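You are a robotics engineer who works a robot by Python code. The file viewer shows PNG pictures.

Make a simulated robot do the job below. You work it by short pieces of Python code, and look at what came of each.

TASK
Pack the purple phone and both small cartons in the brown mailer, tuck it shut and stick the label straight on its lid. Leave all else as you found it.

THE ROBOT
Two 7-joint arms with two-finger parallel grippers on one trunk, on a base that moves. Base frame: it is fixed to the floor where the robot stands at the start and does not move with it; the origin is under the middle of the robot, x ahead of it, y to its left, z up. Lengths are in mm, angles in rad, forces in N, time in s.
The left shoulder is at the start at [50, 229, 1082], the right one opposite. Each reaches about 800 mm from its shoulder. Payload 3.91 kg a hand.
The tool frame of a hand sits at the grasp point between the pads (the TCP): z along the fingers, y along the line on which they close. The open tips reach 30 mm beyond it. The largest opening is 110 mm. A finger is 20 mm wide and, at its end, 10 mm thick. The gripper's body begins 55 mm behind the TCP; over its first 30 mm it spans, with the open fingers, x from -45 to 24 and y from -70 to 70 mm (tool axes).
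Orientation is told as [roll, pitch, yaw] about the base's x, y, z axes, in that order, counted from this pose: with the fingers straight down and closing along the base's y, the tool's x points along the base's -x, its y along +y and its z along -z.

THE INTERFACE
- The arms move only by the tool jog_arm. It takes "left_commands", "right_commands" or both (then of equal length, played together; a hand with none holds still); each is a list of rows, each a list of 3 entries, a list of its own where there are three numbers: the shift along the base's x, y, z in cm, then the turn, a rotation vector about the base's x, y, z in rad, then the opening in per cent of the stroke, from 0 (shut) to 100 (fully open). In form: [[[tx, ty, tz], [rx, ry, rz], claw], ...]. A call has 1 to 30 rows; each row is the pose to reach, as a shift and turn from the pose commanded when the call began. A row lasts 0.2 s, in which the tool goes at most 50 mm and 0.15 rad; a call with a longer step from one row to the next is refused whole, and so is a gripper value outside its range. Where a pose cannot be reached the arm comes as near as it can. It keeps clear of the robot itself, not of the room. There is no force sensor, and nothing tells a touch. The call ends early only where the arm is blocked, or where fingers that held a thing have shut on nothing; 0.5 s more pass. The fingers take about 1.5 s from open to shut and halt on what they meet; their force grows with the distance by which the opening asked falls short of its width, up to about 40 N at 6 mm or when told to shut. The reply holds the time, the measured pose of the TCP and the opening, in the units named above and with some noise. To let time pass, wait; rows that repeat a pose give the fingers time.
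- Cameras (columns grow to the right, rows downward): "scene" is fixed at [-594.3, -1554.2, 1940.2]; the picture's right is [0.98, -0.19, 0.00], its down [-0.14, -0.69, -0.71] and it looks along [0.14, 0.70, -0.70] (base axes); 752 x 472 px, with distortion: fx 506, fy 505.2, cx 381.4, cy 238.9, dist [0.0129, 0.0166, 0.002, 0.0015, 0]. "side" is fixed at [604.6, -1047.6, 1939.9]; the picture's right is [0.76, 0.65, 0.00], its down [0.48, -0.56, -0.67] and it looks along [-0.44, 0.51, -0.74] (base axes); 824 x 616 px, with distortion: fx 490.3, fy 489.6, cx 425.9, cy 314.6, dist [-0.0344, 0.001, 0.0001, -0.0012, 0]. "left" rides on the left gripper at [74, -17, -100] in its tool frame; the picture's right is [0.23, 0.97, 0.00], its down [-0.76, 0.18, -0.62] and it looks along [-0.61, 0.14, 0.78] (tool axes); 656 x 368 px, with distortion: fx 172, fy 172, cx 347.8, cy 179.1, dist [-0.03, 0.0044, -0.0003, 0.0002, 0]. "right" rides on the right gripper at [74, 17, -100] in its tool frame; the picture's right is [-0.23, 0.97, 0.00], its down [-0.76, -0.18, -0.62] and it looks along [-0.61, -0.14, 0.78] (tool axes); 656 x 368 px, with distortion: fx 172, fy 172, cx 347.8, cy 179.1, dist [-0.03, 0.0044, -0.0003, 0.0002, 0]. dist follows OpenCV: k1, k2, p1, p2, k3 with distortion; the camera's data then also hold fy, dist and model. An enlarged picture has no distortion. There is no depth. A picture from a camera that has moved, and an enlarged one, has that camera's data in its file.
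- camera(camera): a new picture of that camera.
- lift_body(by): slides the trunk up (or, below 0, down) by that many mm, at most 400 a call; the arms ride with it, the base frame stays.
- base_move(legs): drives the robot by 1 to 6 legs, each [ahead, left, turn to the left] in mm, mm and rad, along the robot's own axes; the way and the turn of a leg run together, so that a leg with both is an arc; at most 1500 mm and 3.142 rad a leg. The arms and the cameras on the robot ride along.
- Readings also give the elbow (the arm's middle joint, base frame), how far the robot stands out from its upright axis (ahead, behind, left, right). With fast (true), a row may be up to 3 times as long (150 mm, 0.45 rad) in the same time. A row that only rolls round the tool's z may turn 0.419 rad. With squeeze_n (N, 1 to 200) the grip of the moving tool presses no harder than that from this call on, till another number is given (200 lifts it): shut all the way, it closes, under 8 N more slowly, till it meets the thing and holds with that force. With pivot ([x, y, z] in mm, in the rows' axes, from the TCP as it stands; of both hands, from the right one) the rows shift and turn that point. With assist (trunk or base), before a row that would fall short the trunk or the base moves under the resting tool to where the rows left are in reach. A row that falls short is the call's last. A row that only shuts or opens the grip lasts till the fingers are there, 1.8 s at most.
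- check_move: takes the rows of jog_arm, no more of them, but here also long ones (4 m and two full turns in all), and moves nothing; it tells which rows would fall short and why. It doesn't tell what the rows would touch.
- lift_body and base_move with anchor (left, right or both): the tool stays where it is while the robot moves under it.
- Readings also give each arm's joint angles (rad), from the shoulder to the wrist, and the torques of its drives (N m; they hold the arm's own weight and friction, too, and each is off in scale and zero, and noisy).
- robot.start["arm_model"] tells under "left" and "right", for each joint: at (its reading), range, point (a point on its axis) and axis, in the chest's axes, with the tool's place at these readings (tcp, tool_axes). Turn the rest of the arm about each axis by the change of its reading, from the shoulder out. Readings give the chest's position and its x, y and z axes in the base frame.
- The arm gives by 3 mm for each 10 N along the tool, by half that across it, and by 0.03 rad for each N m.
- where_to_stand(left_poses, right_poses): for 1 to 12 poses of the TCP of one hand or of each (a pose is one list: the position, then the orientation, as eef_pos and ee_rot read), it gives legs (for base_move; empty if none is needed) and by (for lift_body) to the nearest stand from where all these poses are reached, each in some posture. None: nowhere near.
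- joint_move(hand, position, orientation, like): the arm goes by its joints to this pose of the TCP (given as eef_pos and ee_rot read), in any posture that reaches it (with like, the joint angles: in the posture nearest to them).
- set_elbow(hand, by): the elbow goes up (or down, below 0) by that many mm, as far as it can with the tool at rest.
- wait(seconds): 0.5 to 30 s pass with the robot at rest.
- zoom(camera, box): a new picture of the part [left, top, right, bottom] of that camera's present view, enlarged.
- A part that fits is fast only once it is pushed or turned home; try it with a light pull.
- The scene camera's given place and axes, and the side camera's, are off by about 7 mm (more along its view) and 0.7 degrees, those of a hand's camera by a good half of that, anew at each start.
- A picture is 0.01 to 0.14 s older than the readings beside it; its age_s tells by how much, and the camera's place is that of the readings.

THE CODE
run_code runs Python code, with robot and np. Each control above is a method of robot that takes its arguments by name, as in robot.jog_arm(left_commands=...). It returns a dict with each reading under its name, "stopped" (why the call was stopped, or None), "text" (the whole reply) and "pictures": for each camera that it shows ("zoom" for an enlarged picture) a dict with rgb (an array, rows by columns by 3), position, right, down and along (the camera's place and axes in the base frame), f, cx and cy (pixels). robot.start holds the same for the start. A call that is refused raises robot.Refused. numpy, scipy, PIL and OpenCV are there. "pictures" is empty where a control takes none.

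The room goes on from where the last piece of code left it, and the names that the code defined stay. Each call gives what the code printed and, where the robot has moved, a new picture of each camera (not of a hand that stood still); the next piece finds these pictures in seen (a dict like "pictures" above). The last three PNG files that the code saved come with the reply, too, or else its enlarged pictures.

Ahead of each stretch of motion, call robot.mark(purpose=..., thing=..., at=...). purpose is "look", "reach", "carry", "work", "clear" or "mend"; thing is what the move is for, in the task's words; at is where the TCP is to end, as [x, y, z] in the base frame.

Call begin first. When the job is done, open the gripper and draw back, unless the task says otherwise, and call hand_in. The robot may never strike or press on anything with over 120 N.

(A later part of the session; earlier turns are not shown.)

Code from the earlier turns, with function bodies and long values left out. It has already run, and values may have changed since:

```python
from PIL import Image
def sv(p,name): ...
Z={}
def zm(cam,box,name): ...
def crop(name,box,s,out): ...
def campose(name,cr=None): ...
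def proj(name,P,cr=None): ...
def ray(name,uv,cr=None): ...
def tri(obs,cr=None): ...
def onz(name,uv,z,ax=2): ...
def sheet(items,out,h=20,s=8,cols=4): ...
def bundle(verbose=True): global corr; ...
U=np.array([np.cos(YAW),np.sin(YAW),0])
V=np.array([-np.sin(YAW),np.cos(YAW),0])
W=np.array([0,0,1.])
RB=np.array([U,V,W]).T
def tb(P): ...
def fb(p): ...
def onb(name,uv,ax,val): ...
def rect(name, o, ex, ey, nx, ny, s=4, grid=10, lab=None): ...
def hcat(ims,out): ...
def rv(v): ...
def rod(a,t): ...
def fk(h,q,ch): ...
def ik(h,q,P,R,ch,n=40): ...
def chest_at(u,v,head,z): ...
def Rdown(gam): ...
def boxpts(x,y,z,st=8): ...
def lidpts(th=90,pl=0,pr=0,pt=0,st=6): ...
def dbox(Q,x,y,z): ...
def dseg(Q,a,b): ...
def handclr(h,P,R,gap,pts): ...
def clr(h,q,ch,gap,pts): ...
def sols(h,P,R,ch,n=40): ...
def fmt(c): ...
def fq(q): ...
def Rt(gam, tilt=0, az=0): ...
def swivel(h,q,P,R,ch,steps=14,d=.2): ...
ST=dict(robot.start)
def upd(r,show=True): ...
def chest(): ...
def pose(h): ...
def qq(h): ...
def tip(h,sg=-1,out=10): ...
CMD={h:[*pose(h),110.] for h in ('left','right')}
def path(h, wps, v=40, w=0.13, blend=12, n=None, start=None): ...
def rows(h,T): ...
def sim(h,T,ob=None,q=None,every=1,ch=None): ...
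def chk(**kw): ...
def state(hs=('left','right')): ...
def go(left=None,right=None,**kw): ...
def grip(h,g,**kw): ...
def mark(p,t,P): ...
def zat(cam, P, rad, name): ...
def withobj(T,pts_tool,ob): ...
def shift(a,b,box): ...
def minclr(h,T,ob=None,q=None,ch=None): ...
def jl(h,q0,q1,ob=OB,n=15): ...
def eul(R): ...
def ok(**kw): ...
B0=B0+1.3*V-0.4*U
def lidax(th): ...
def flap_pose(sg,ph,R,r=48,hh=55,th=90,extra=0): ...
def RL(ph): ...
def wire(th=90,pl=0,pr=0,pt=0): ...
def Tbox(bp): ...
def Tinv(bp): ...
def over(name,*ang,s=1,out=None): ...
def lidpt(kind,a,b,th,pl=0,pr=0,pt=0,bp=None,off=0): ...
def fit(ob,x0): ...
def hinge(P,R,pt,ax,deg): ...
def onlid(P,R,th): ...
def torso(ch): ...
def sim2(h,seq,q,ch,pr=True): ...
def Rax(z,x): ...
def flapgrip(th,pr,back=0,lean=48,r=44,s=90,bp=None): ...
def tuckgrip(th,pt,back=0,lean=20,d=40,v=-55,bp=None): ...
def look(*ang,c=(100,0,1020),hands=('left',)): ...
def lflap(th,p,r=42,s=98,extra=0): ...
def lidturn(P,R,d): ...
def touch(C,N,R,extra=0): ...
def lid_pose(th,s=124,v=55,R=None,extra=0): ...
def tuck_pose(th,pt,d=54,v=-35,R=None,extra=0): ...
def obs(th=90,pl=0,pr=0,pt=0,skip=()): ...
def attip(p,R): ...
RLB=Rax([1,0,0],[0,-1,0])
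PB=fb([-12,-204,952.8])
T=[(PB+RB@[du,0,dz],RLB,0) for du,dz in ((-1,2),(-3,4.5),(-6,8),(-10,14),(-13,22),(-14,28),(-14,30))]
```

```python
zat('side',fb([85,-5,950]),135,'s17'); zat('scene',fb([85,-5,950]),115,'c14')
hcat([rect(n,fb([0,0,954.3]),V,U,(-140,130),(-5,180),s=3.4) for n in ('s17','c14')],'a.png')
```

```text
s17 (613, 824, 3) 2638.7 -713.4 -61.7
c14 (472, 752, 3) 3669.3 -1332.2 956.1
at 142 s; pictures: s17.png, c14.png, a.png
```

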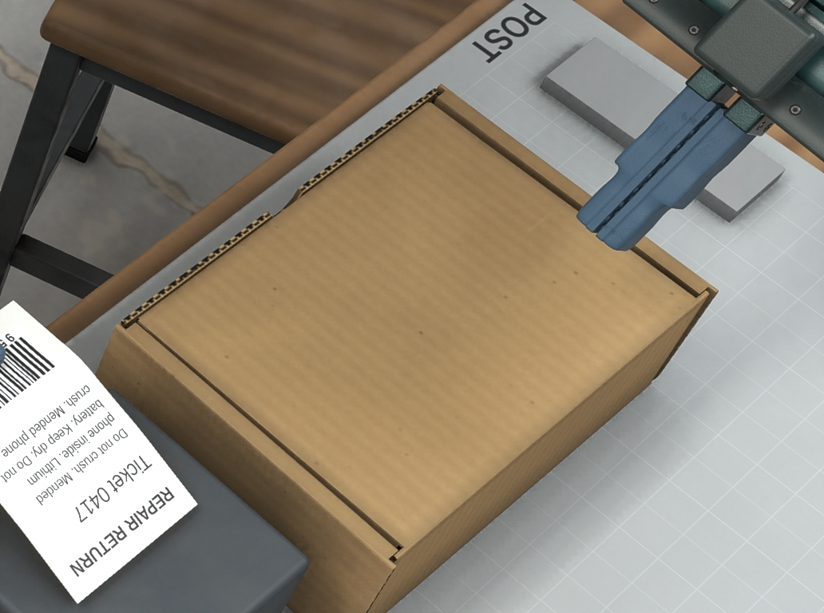

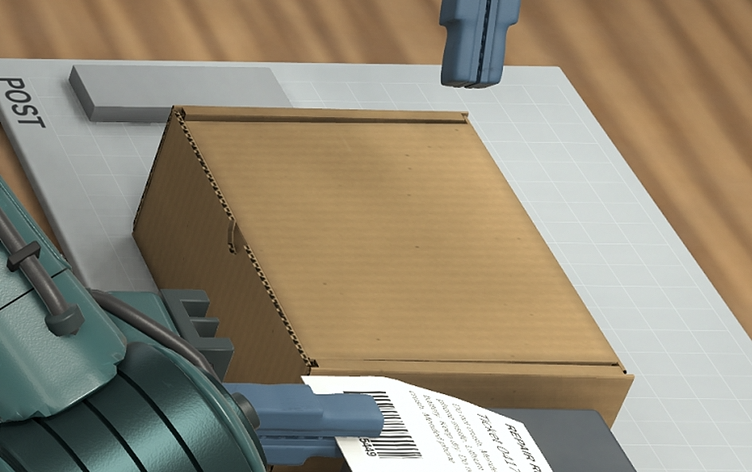

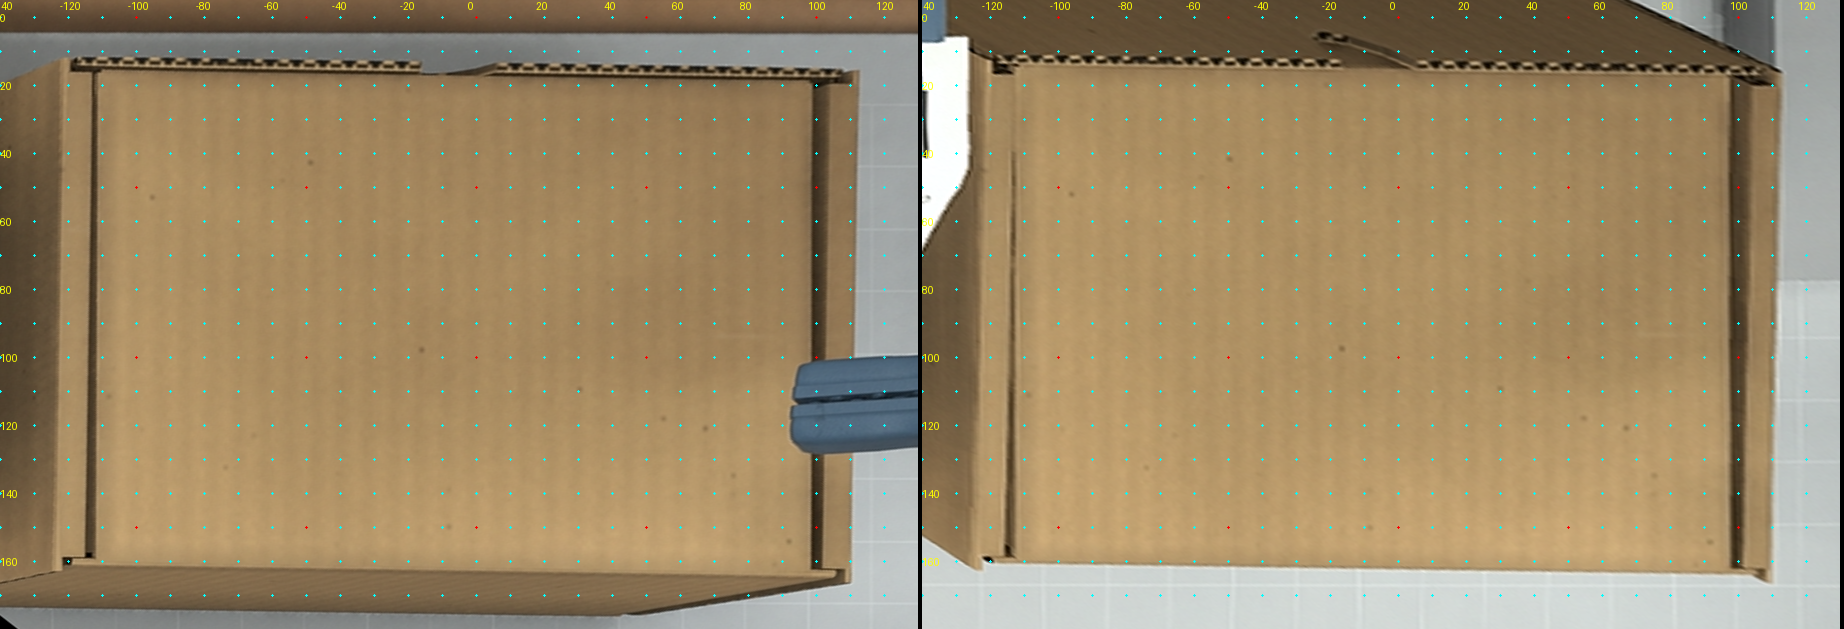

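```python
BP=np.array([13.8,-4.5,-0.86]); LZ=954.6
def labpose(ut,hgt,pitch=0):
    p=np.radians(pitch); R=rv([0,0,np.radians(.2)])@Rax([np.cos(p),0,-np.sin(p)],[0,-1,0]); return Tbox(BP)(fb([ut,.3,LZ+hgt])-R[:,2]*30,R)
T=path('right',[(fb([-15,-190,1000]),RLB,0),(*labpose(38,46),0),(*labpose(44,30),0)],v=24,blend=10)
T=path('right',[(fb([-20,-195,1000]),RLB,0),(labpose(42,46)[0]-V*15,labpose(42,46)[1],0),(*labpose(44,30),0)],v=24,blend=10)
sim('right',T+[(*labpose(41.3,15.5,9),0)],obs(0,90,90,90),every=2)
PLh,RLh=pose('left'); print('left tip',tb(PLh+RLh[:,2]*30))
if ok(right=T+[(*labpose(41.3,15.5,5),0),(*labpose(41.3,15.5,9),0),(*labpose(5,22,9),0)]):
    go(right=T)
    zat('side',fb([85,-5,960]),135,'s17'); zat('scene',fb([85,-5,960]),115,'c14'); zat('left',fb([90,0,965]),70,'l20')
```

```text
0 [ -22.  -197.1  993.2] [0.96 0.99 -2.03 2.23 -0.95 -1.58 0.45]  [-222. -461. 1138.] fing:29 body:71 cam:117 wrist:106 fore:171 upper:265
2 [  -9.9 -156.1 1000.1] [0.97 0.85 -1.97 2.21 -0.87 -1.64 0.36]  [-194. -431. 1120.] fing:33 body:63 cam:102 wrist:97 fore:162 upper:235
4 [   1.9 -110.9 1000.3] [0.96 0.69 -1.92 2.14 -0.80 -1.69 0.29]  [-168. -393. 1101.] fing:31 body:60 cam:90 wrist:97 fore:152 upper:205
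6 [  13.7  -65.8 1000.4] [0.95 0.54 -1.87 2.05 -0.75 -1.72 0.24]  [-149. -351. 1085.] fing:31 body:54 cam:81 wrist:87 fore:140 upper:168
8 [ 25.  -21.6 998.1] [0.94 0.39 -1.83 1.93 -0.70 -1.73 0.21]  [-136. -309. 1074.] fing:29 body:44 cam:81 wrist:77 fore:129 upper:135
10 [ 27.8  -4.5 984.6] [0.92 0.33 -1.83 1.85 -0.71 -1.72 0.23]  [-136. -291. 1065.] fing:15 body:41 cam:76 wrist:70 fore:123 upper:124
11 [ 25.5  -4.5 974.8] [0.91 0.35 -1.78 1.90 -0.55 -1.69 0.18]  [-137. -296. 1066.] fing:4 body:47 cam:81 wrist:74 fore:128 upper:127
left tip [ 127.3   44.3 1008.5]
check: every row is in reach
right t 144.8 tcp [ 28.2  -3.8 984. ] err [ 0.4  0.7 -0.6] rot err mrad [ 3.  -3.2 -0.3] gap 0.2 q [0.94 0.33 -1.85 1.85 -0.70 -1.73 0.24] elbow [-133.1 -287.3 1067.9] tq [10.34, 0.11, 7.19, 2.76, -1.18, -0.37, -0.14] chest z 1250.5
s17 (613, 824, 3) 2638.7 -718.9 -48.2
c14 (472, 752, 3) 3669.3 -1335.8 977.9
l20 (373, 656, 3) 541.0 422.3 338.5
at 145 s; pictures: scene, right, side, s17.png, c14.png, l20.png
```

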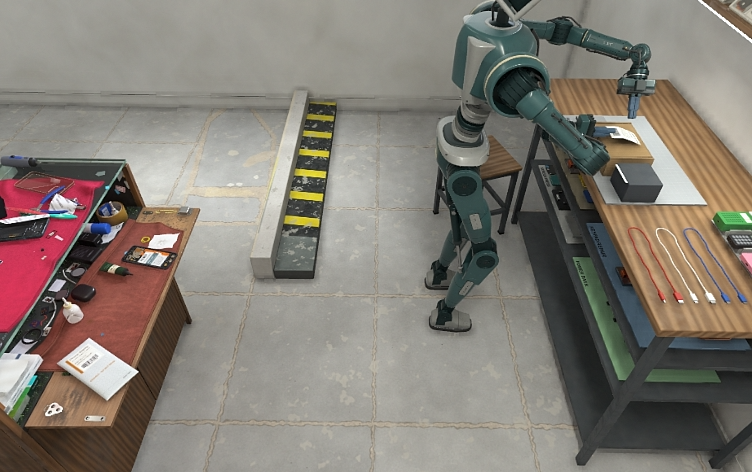

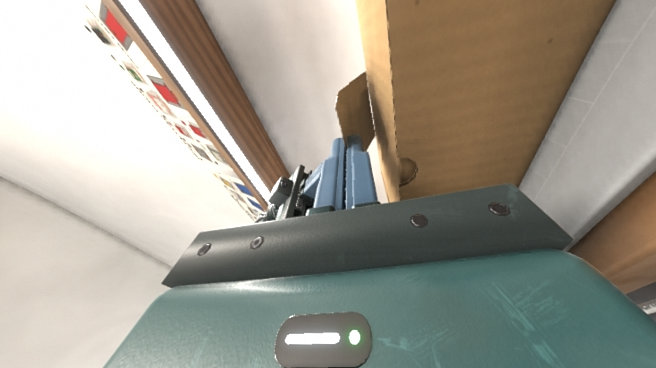

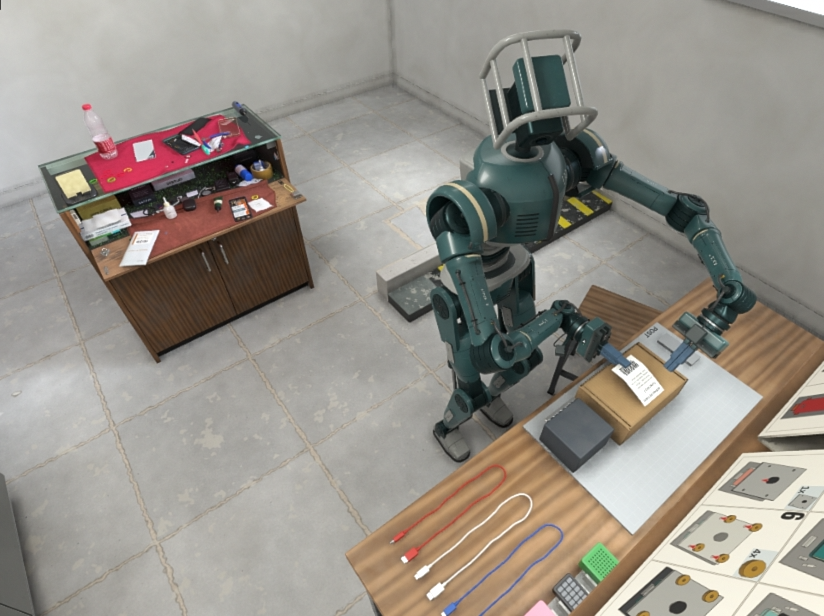

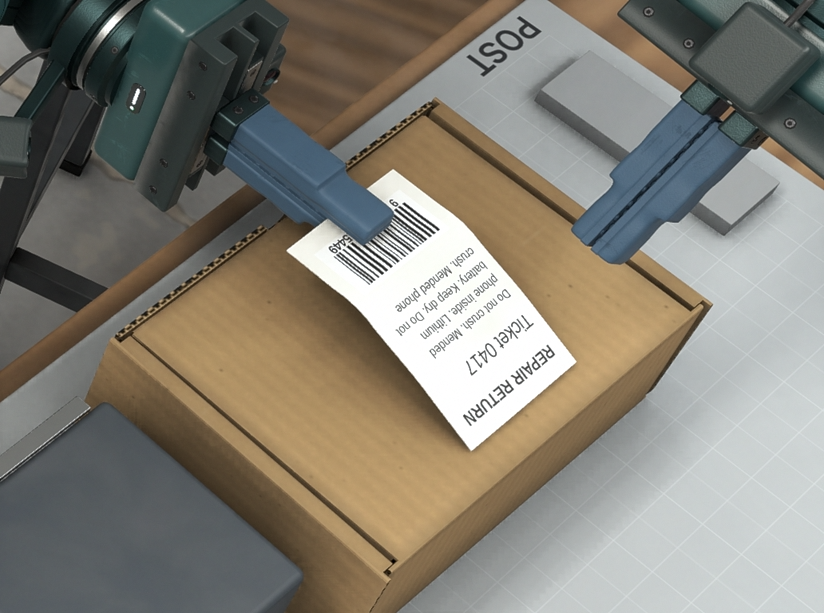

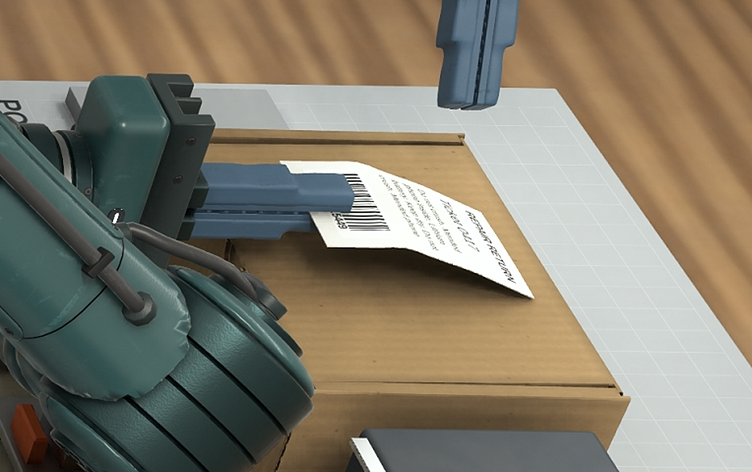

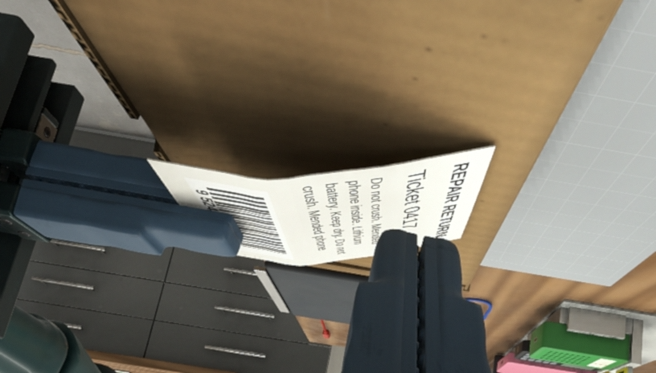

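```python
def loc(P): return tb(Tinv(BP)(P)[0])
for lab,o in [('A',{'s17':(394,169),'c14':(279,160),'l20':(147,159)}),('B',{'s17':(287,249),'c14':(328,247)}),('C',{'s17':(471,451),'c14':(534,299)}),('D',{'s17':(577,362),'c14':(480,211),'l20':(496,146)})]:
    P,e=tri(o); print(lab,loc(P),e)
print('lid spot',loc(tri({'s17':(571,286),'l20':(463,22)})[0]),loc(tri({'s17':(549,296),'l20':(428,49)})[0]))
```

```text
A [ 23.8  39.9 982.4] [0.4 0.9 1.2]
B [ 24.5 -37.8 983.1] [0.7 0.7]
C [133.  -37.1 955.3] [0.2 0.2]
D [132.6  39.8 955.4] [0.4 0.5 0.5]
lid spot [109.   79.7 947.9] [103.4  67.5 947. ]
at 145 s; pictures: none, as the robot has not moved
```

```python
RLp=Rt(89,32,89)
def press(u,v,hgt): return touch(Tbox(BP)(fb([u,v,LZ]))[0],W,RLp,hgt-1.5)
TR=[(*labpose(44-3.2*a,30-14.2*a,9*a),0) for a in (.1,.3,.55,.78,.94,1)]
TL=path('left',[(*press(116,1,24),0),(*press(116,1,8),0)],n=7,blend=8)+[(*press(116,1,h_),0) for h_ in (4,1,-1.5,-3)]
minclr('left',TL[:-3],obs(0,90,90,90))
if ok(left=TL,right=TR+[TR[-1]]*5):
    mark('work','label',TL[-1][0]); go(left=TL,right=TR)
    zat('side',fb([85,-5,960]),135,'s17'); zat('scene',fb([85,-5,960]),115,'c14'); zat('left',fb([90,0,965]),70,'l20')
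```

```text
8 rows; min clear {'fing': (4, 7), 'body': (68, 7), 'cam': (66, 7), 'wrist': (95, 7), 'fore': (153, 7), 'upper': (253, 7)} ikerr 0.000 [1.34 0.25 -1.50 1.09 -1.35 1.09 2.25]
check: every row is in reach
left t 147.4 tcp [130.    2.6 986.6] err [ 0.  -0.4  5. ] rot err mrad [-2.5  0.   1.2] gap 0.3 q [1.33 0.25 -1.50 1.09 -1.35 1.09 2.25] elbow [ -84.4  306.1 1181.3] tq [10.35, -1.18, 3.54, -1.86, -0.38, -0.26, -0.15] chest z 1251.2
right t 147.4 tcp [ 25.1  -4.7 974.8] err [ 0.1 -0.2 -0.3] rot err mrad [-2.   0.7 -1.3] gap 0.2 q [0.93 0.35 -1.79 1.90 -0.55 -1.70 0.19] elbow [-137.1 -295.4 1068.8] tq [10.33, -0.71, 6.82, 3.03, -1.42, -0.39, -0.14] chest z 1251.2
s17 (613, 824, 3) 2638.7 -718.9 -48.2
c14 (472, 752, 3) 3669.3 -1335.8 977.9
l20 (373, 656, 3) 351.7 431.4 260.5
at 147 s; pictures: scene, right, left, side, s17.png, c14.png, l20.png
```

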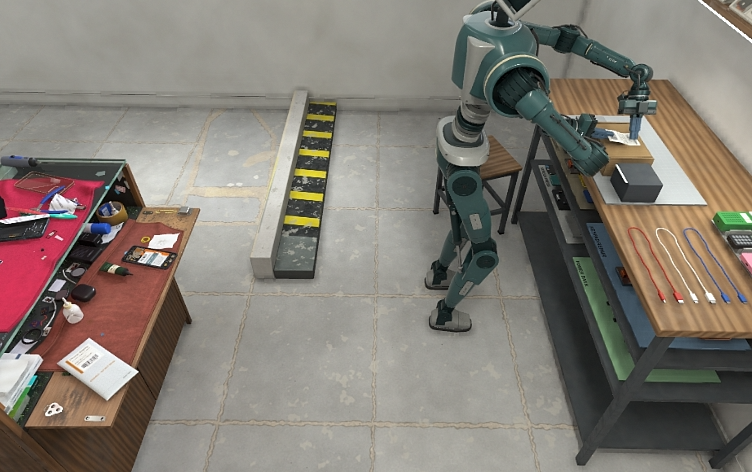

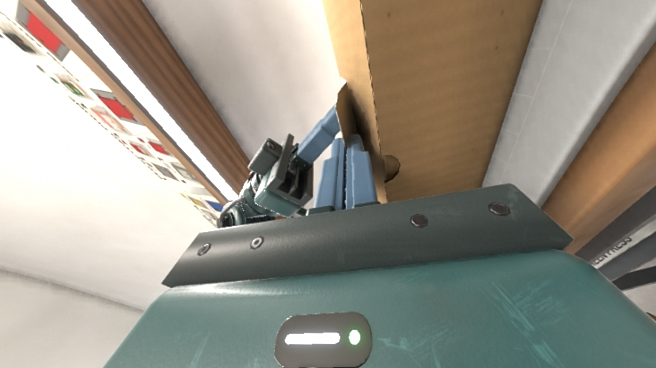

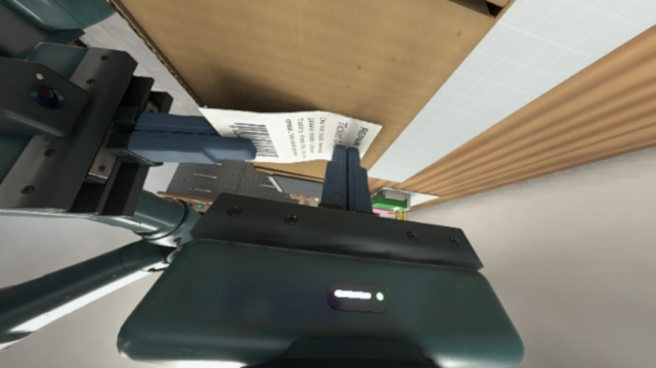

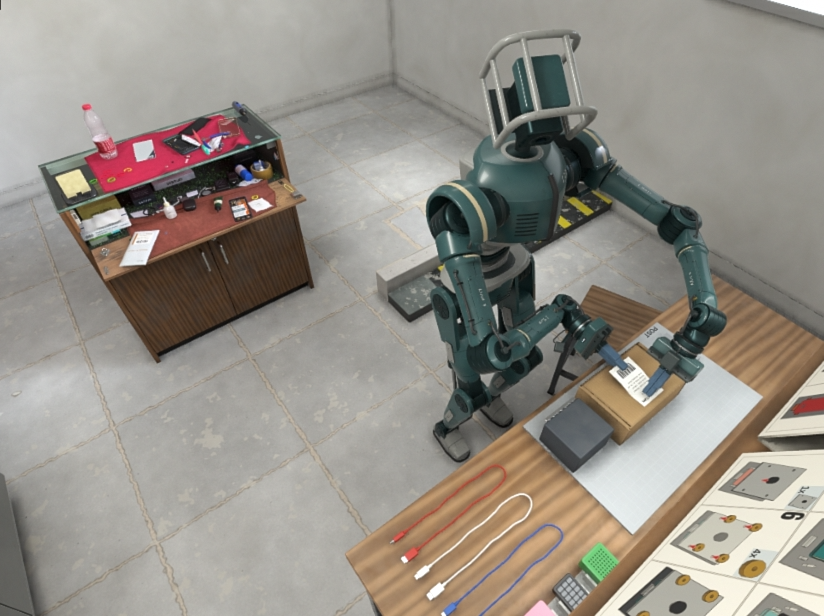

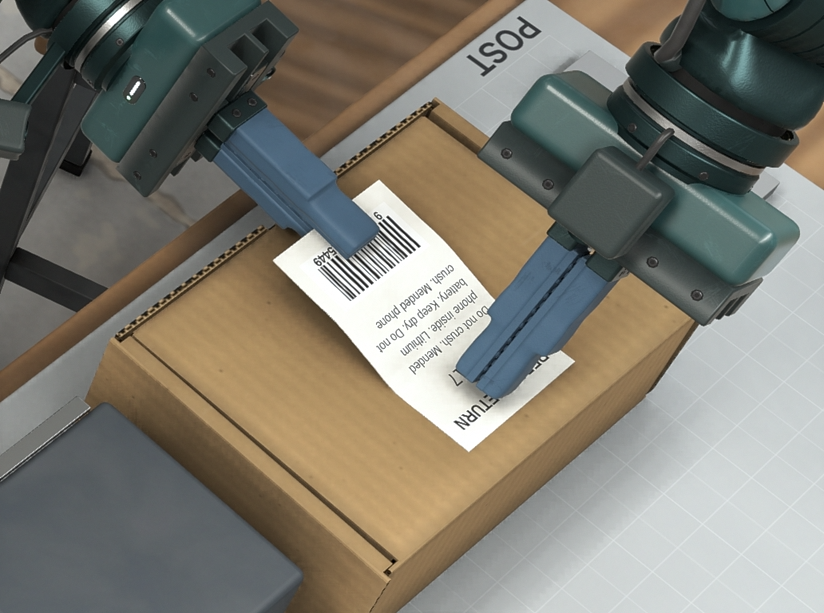

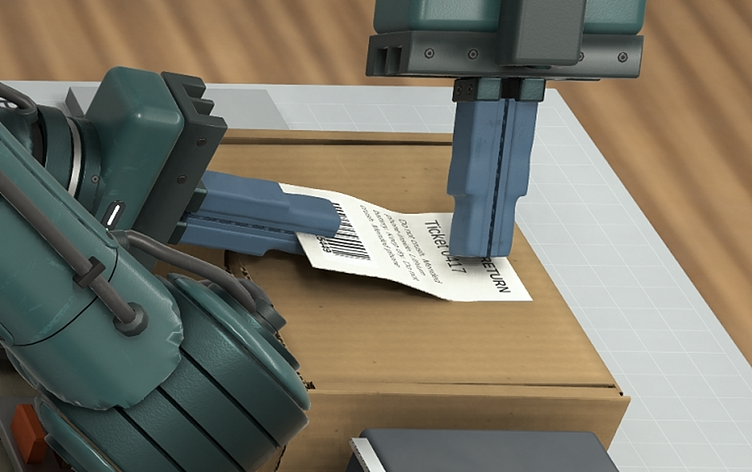

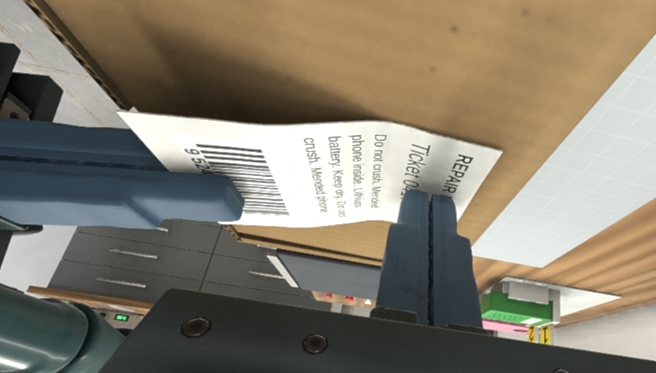

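```python
T1=[(*labpose(41.8,19,9),13),(*labpose(42,20.5,9),13)]
T2=path('right',[(*labpose(5,25,9),13),(*labpose(-35,38,9),30)],v=18,blend=6,start=T1[-1])
T2=[(P-V*40*max(0,(i-2)/(len(T2)-3)),R,g) for i,(P,R,g) in enumerate(T2)]
minclr('right',T2,obs(0,90,90,90))
if ok(right=T1+T2):
    mark('clear','label',T2[-1][0]); go(right=T1)
    if ST['right_finger_gap']>6: go(right=T2)
    zat('side',fb([85,-5,960]),135,'s17'); zat('scene',fb([85,-5,960]),115,'c14'); zat('left',fb([80,0,960]),70,'l20')
```

```text
6 rows; min clear {'fing': (4, 0), 'body': (55, 0), 'cam': (92, 0), 'wrist': (85, 0), 'fore': (134, 0), 'upper': (126, 2)} ikerr 0.000 [0.89 0.46 -1.89 2.20 -0.67 -1.90 0.14]
check: every row is in reach
right t 148.6 tcp [ 25.8  -4.9 979.5] err [-0.4 -0.4 -0.3] rot err mrad [-2.  -1.3 -1.3] gap 13.5 q [0.93 0.35 -1.78 1.91 -0.54 -1.70 0.18] elbow [-132.7 -297.1 1069.4] tq [11.08, -0.44, 7.36, 2.59, -1.27, -0.25, -0.08] chest z 1251.1
right t 150.4 tcp [-49.8 -43.5 997.7] err [ 1.  -0.2  0.4] rot err mrad [0.  0.7 3.7] gap 30.9 q [0.70 0.50 -1.71 2.20 -0.79 -1.78 -0.01] elbow [-191.7 -338.9 1029.9] tq [8.32, 0.2, 5.23, 3.2, -1.35, -0.22, -0.08] chest z 1250.7
s17 (613, 824, 3) 2638.7 -718.9 -48.2
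c14 (472, 752, 3) 3669.3 -1335.8 977.9
l20 (373, 656, 3) 352.0 456.6 276.8
at 150 s; pictures: scene, right, side, s17.png, c14.png, l20.png
```

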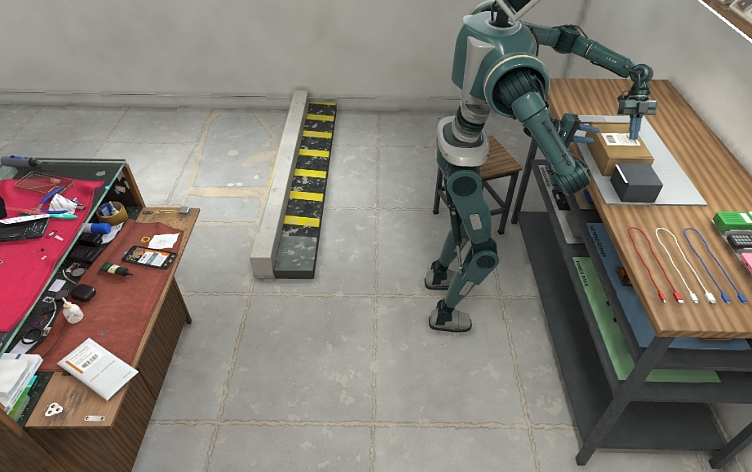

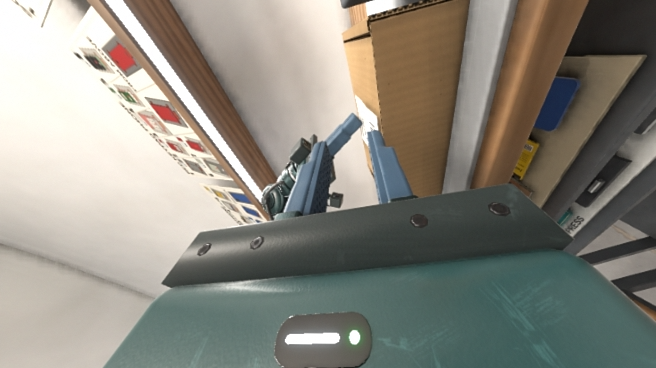

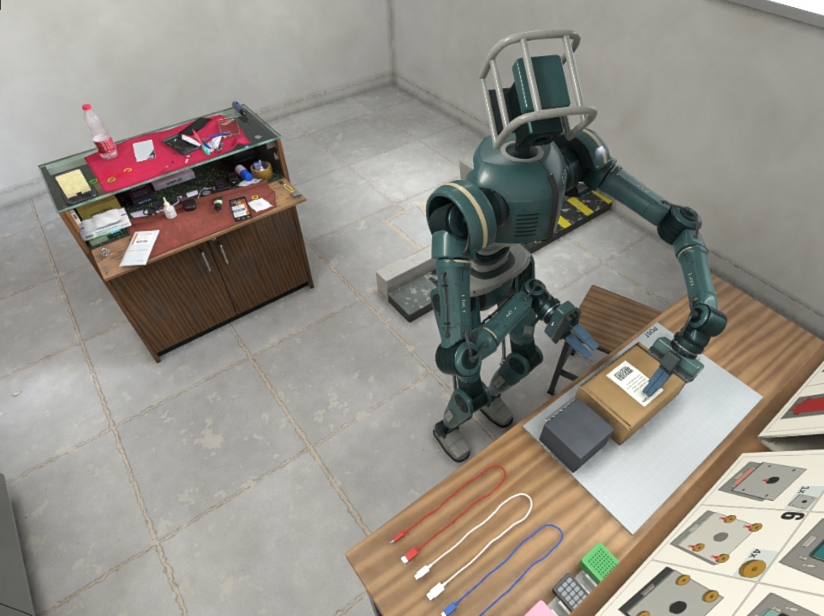

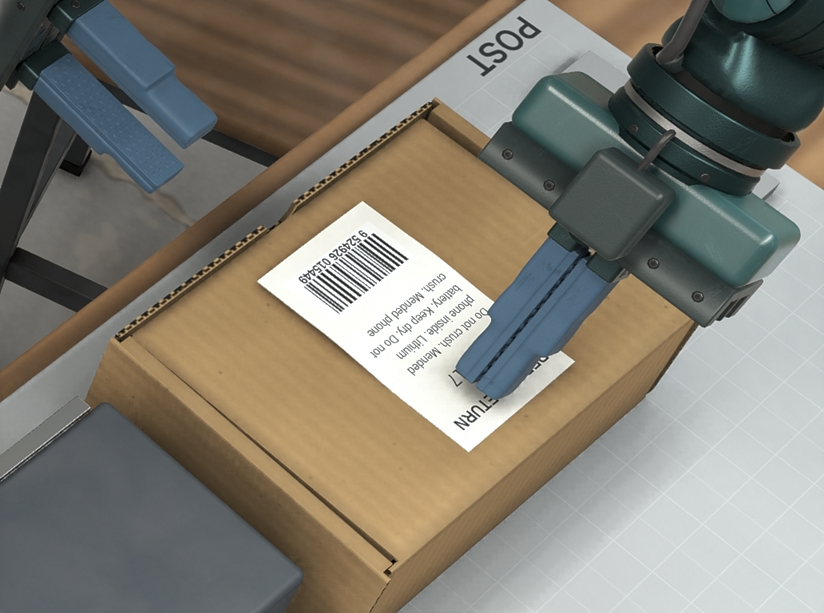

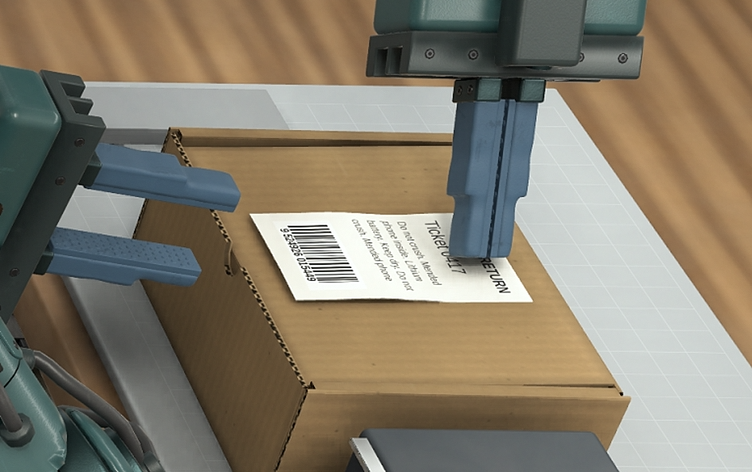

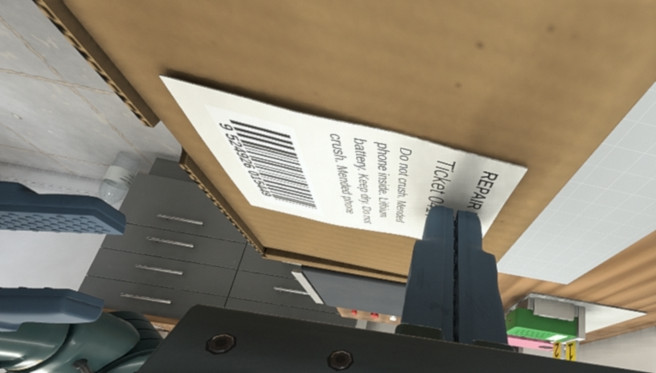

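```python
for lab,o in [('A',{'s17':(362,201),'c14':(249,213),'l20':(160,76)}),('B',{'s17':(257,281),'c14':(296,300),'l20':(220,205)}),('C',{'s17':(469,451),'c14':(532,302)}),('D',{'s17':(575,362),'l20':(527,167)})]:
    P,e=tri(o); print(lab,loc(P),e)
state()
hcat([rect(n,Tbox(BP)(fb([0,0,954.3]))[0],Tbox(BP)(B0,RB)[1][:,1],Tbox(BP)(B0,RB)[1][:,0],(-130,130),(-10,160),s=3.4) for n in ('s17','c14')],'a.png')
```

```text
A [ 18.1  38.4 953.1] [0.4 0.5 0.8]
B [ 14.2 -37.5 955. ] [4.7 4.9 9.3]
C [132.4 -37.1 953.9] [0.5 0.5]
D [132.1  38.9 955.1] [0.3 0.3]
left t 150.4 tcp [130.    2.5 986.3] err [ 0.1 -0.5  4.7] rot err mrad [-2.5  0.   1.2] gap 0.3 q [1.33 0.25 -1.50 1.09 -1.35 1.09 2.25] elbow [ -84.4  306.1 1181.3] tq [11.0, -0.91, 3.38, -1.38, -0.31, -0.25, -0.16] chest z 1250.7
right t 150.4 tcp [-49.8 -43.5 997.7] err [ 1.  -0.2  0.4] rot err mrad [0.  0.7 3.7] gap 30.9 q [0.70 0.50 -1.71 2.20 -0.79 -1.78 -0.01] elbow [-191.7 -338.9 1029.9] tq [8.32, 0.2, 5.23, 3.2, -1.35, -0.22, -0.08] chest z 1250.7
at 150 s; pictures: a.png
```

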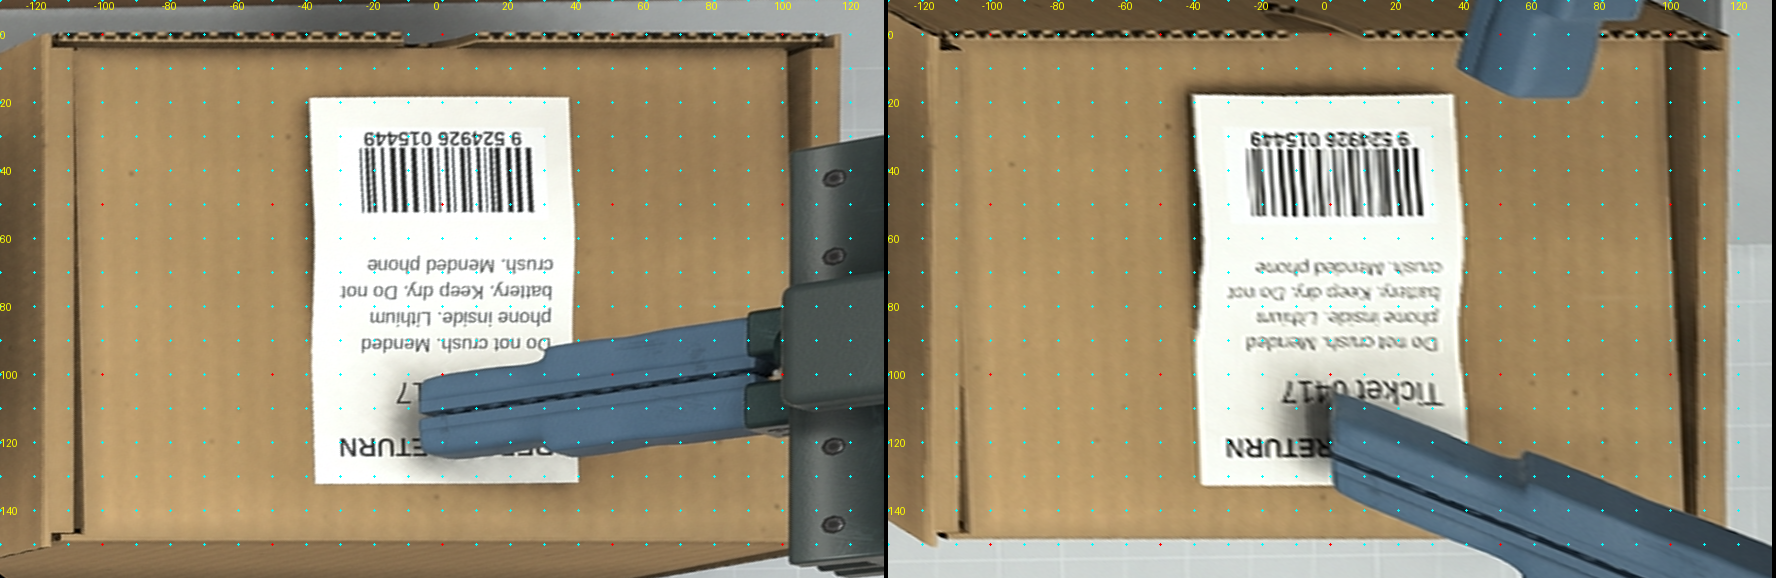

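```python
def hop(u0,u1,h1): return [(*press(u,1,h_),0) for u,h_ in ((u0,4),(u0-4,10),((u0+u1)/2,12),(u1+3,10),(u1,4),(u1,h1+2.5),(u1,h1),(u1,h1-.2))]
T=hop(116,76,-3.2)
mark('work','label',press(37,1,-4)[0]); go(left=T)
zat('side',fb([85,-5,960]),135,'s17'); zat('scene',fb([85,-5,960]),115,'c14'); zat('left',fb([80,0,960]),70,'l20')
```

```text
left t 152.1 tcp [ 88.7   4.7 983.6] err [-1.2  1.1  2.4] rot err mrad [-1.5  0.9  2.7] gap 0.2 q [1.33 0.35 -1.54 1.33 -1.41 1.03 2.40] elbow [ -93.4  338.5 1180. ] tq [11.82, 0.27, 4.75, -1.12, -0.18, -0.36, -0.13] chest z 1250.8
s17 (613, 824, 3) 2638.7 -718.9 -48.2
c14 (472, 752, 3) 3669.3 -1335.8 977.9
l20 (373, 656, 3) 369.6 350.5 251.3
at 152 s; pictures: scene, left, side, s17.png, c14.png, l20.png
```

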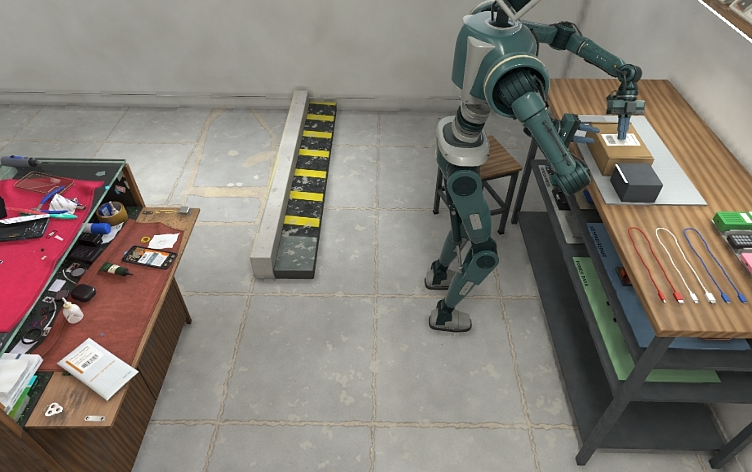

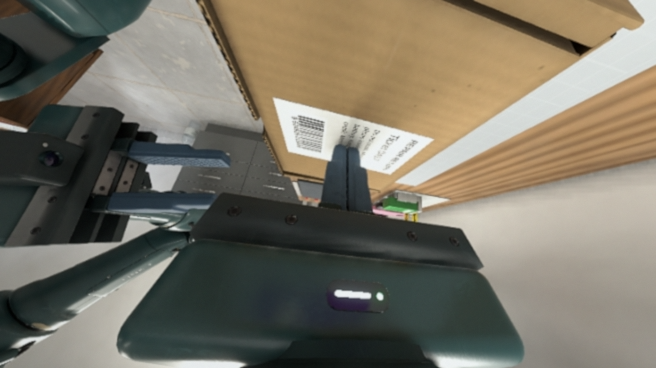

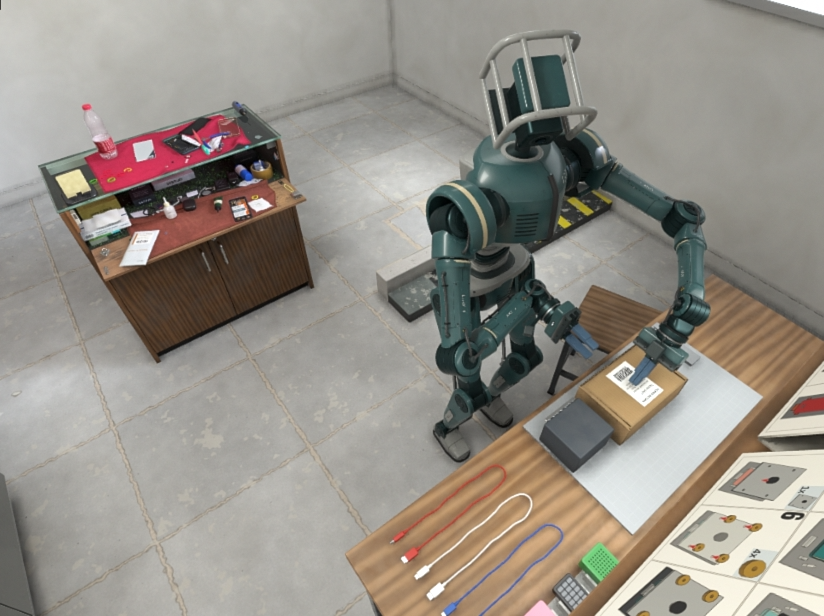

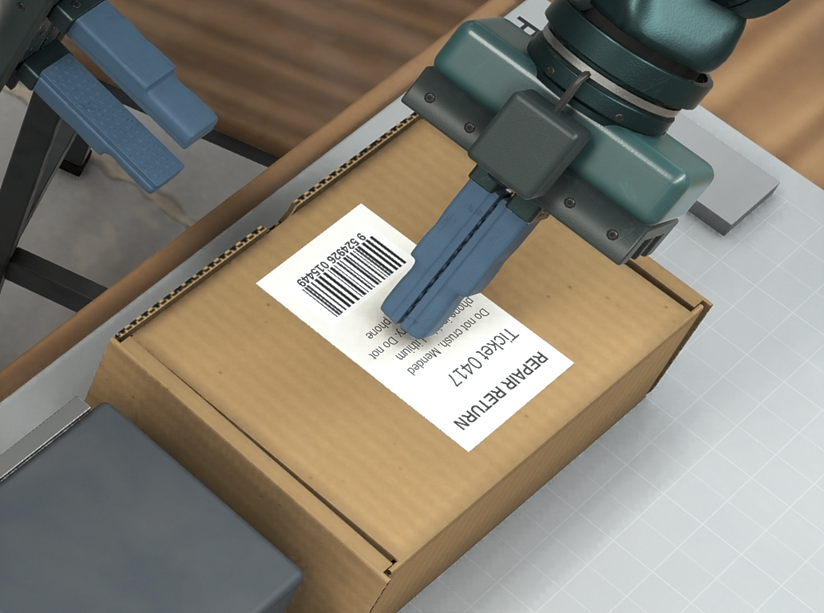

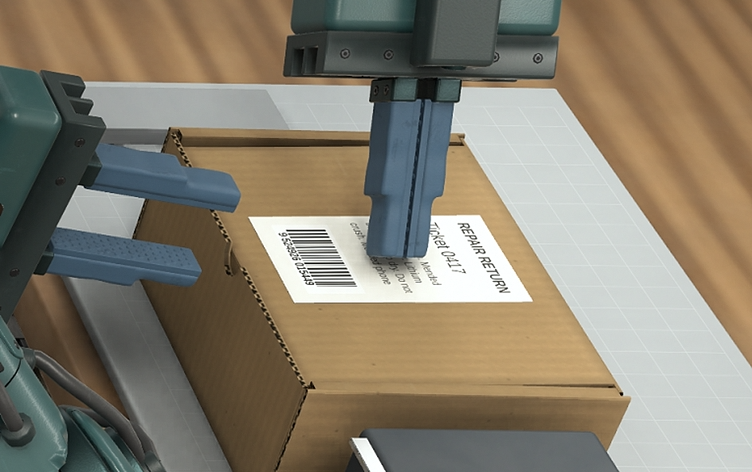

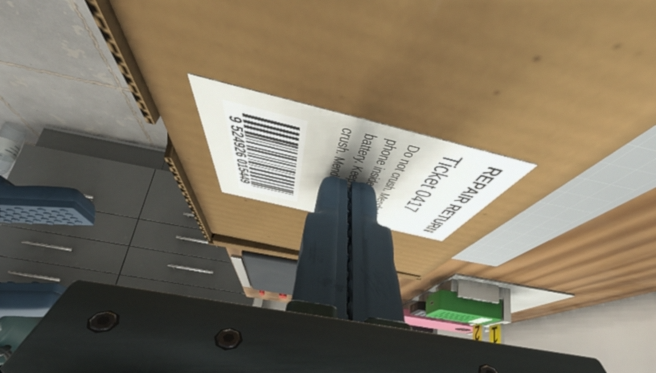

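```python
go(left=hop(76,36,-5.5))
P=CMD['left'][0]
TL=path('left',[(P+[0,0,30],RLp,0),(fb([10,170,1110]),Rt(80,25,80),110)],v=28,blend=12)
Pr,Rr=CMD['right'][:2]
TR=path('right',[(fb([-55,-190,1035]),Rax([1,.35,-.1],[0,-1,0]),110)],n=len(TL))
m=min(minclr('left',TL[1:],obs(0,90,90,90)),minclr('right',TR,obs(0,90,90,90)))
if m>10 and ok(left=TL,right=TR):
    mark('clear','label',TL[-1][0]); go(left=TL,right=TR)
zat('side',fb([85,-5,950]),135,'s17'); zat('scene',fb([85,-5,950]),115,'c14'); zat('left',fb([80,0,955]),100,'l20')
```

```text
left t 153.9 tcp [ 49.4   3.9 983.7] err [-0.6 -0.3  4.8] rot err mrad [-2.5 -0.8 -0.2] gap 0.2 q [1.33 0.43 -1.57 1.53 -1.48 0.98 2.54] elbow [-100.9  361.2 1180.8] tq [10.15, 0.6, 4.25, -1.43, -0.27, -0.08, -0.21] chest z 1250.8
9 rows; min clear {'fing': (29, 0), 'body': (95, 0), 'cam': (95, 0), 'wrist': (122, 0), 'fore': (180, 0), 'upper': (273, 0)} ikerr 0.000 [1.56 0.87 -1.45 1.81 -1.23 1.38 2.30]
10 rows; min clear {'fing': (32, 9), 'body': (106, 8), 'cam': (135, 6), 'wrist': (147, 5), 'fore': (182, 0), 'upper': (172, 0)} ikerr 0.000 [0.86 1.35 -1.84 2.45 -1.06 -1.02 0.48]
check: every row is in reach
left t 156.4 tcp [   7.8  169.9 1108.1] err [-2.2 -0.1 -1.9] rot err mrad [-0.3 -3.6  3. ] gap 110.0 q [1.54 0.88 -1.44 1.82 -1.24 1.38 2.31] elbow [-174.5  474.4 1246.9] tq [12.29, -1.18, 7.18, -2.08, 0.35, -0.34, -0.06] chest z 1251.3
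right t 156.4 tcp [ -55.4 -191.3 1034.7] err [-0.4 -1.3 -0.3] rot err mrad [-2.8  2.9 -0.3] gap 109.9 q [0.84 1.35 -1.81 2.45 -1.05 -1.02 0.47] elbow [-307.3 -513.4 1188.6] tq [4.92, 3.86, 5.47, 3.01, -1.02, -0.66, -0.15] chest z 1251.3
s17 (613, 824, 3) 2638.7 -713.4 -61.7
c14 (472, 752, 3) 3669.3 -1332.2 956.1
l20 (373, 656, 3) 641.9 191.0 291.5
at 156 s; pictures: scene, right, left, side, s17.png, c14.png, l20.png
```

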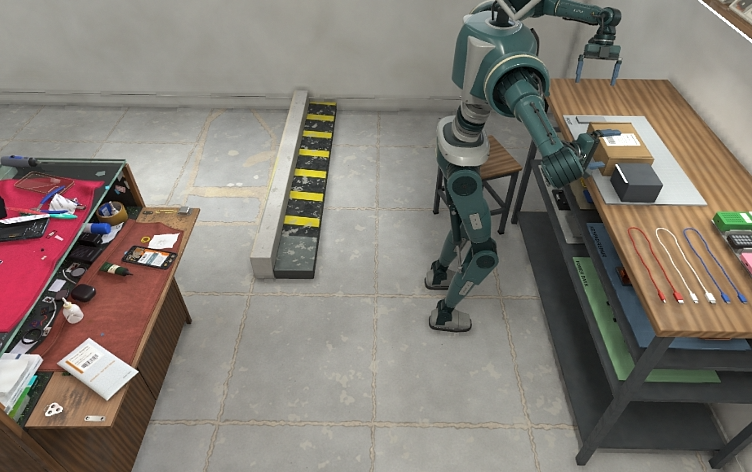

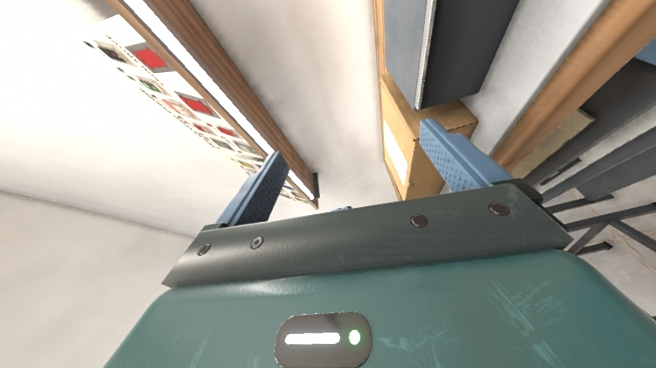

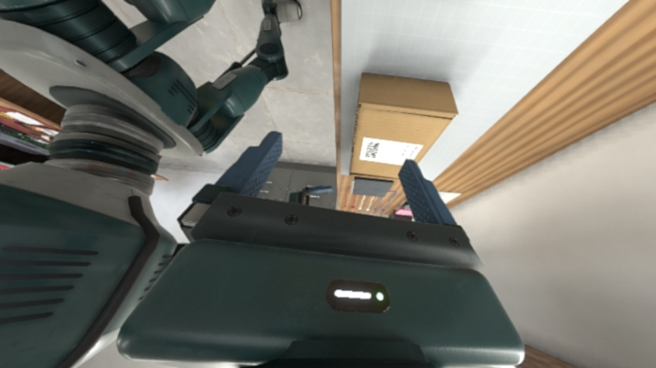

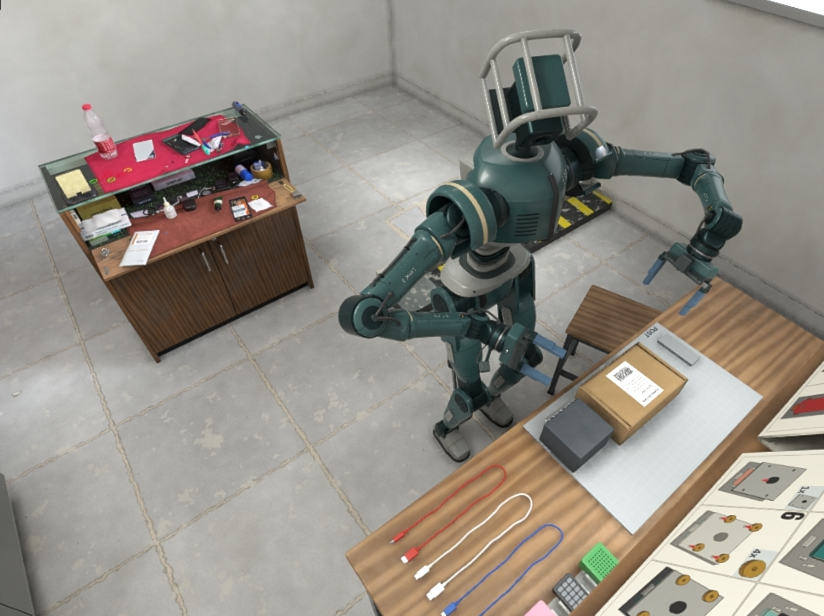

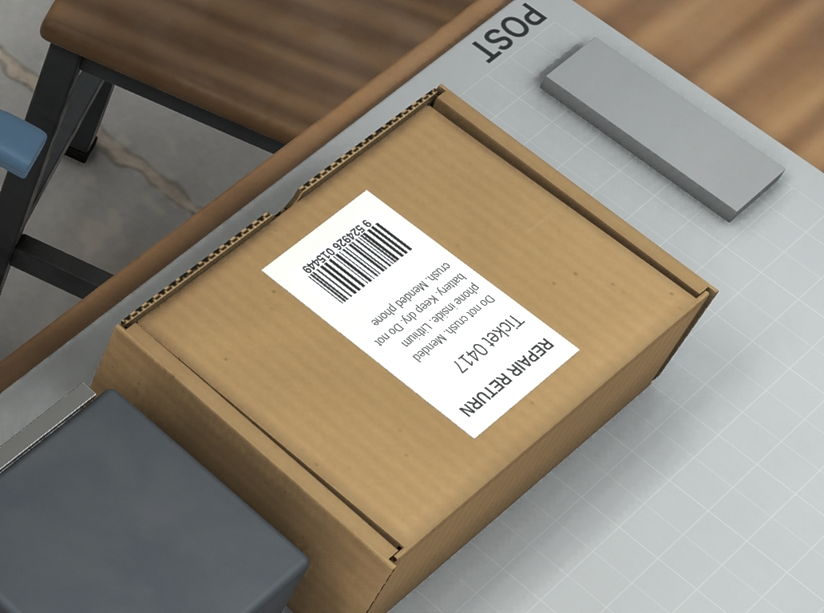

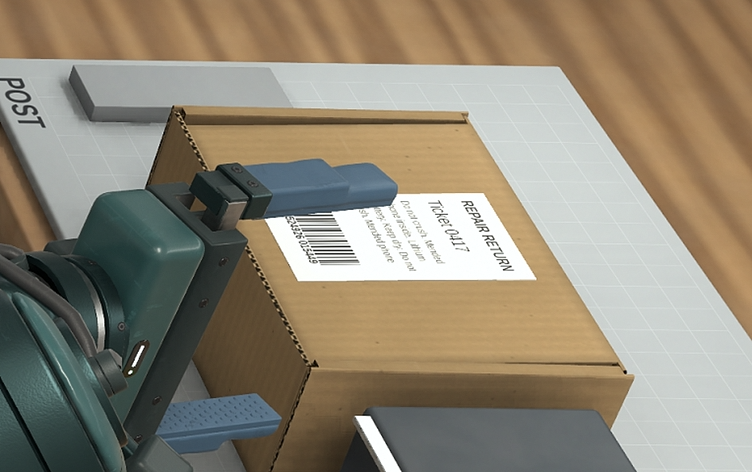

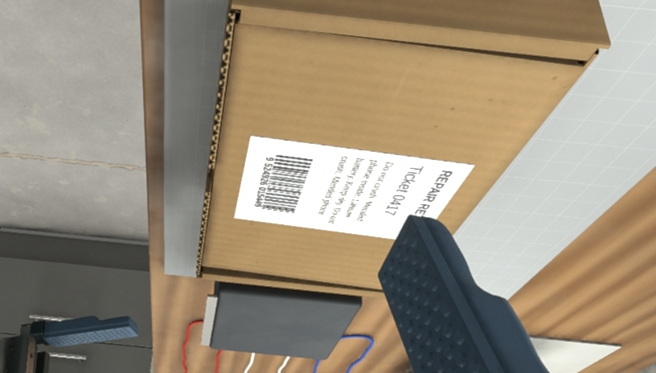

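```python
a=Z['s17']['rgb'].astype(int)
upd(robot.wait(seconds=2),False)
b=zat('side',fb([85,-5,950]),135,'s18')['rgb'].astype(int)
print('changed pixels after wait',(np.abs(a-b).max(2)>40).sum())
A_=loc(tri({'s17':(366,190),'l20':(251,136)})[0]);B_=loc(tri({'s17':(261,269),'c14':(298,280),'l20':(233,218)})[0]);C_=loc(tri({'s17':(474,438),'c14':(536,279)})[0]);D_=loc(tri({'s17':(580,350),'c14':(484,193),'l20':(475,165)})[0])
print(A_,B_,C_,D_); d=C_+D_-A_-B_; print('label yaw deg',np.degrees(np.arctan2(d[1],d[0])))
n=robot.camera(camera='side')['pictures']['side']['rgb']; o=robot.start['pictures']['side']['rgb']
Image.fromarray(np.clip(np.abs(n.astype(int)-o)*3,0,255).astype('uint8')).save('a.png')
```

```text
s18 (613, 824, 3) 2638.7 -713.4 -61.7
changed pixels after wait 1
[ 18.6  38.5 950.5] [ 18.6 -37.5 951. ] [132.3 -37.6 954.6] [133.   38.9 954.2]
label yaw deg 0.07926329091295369
at 158 s; pictures: scene, side, s18.png, a.png
```

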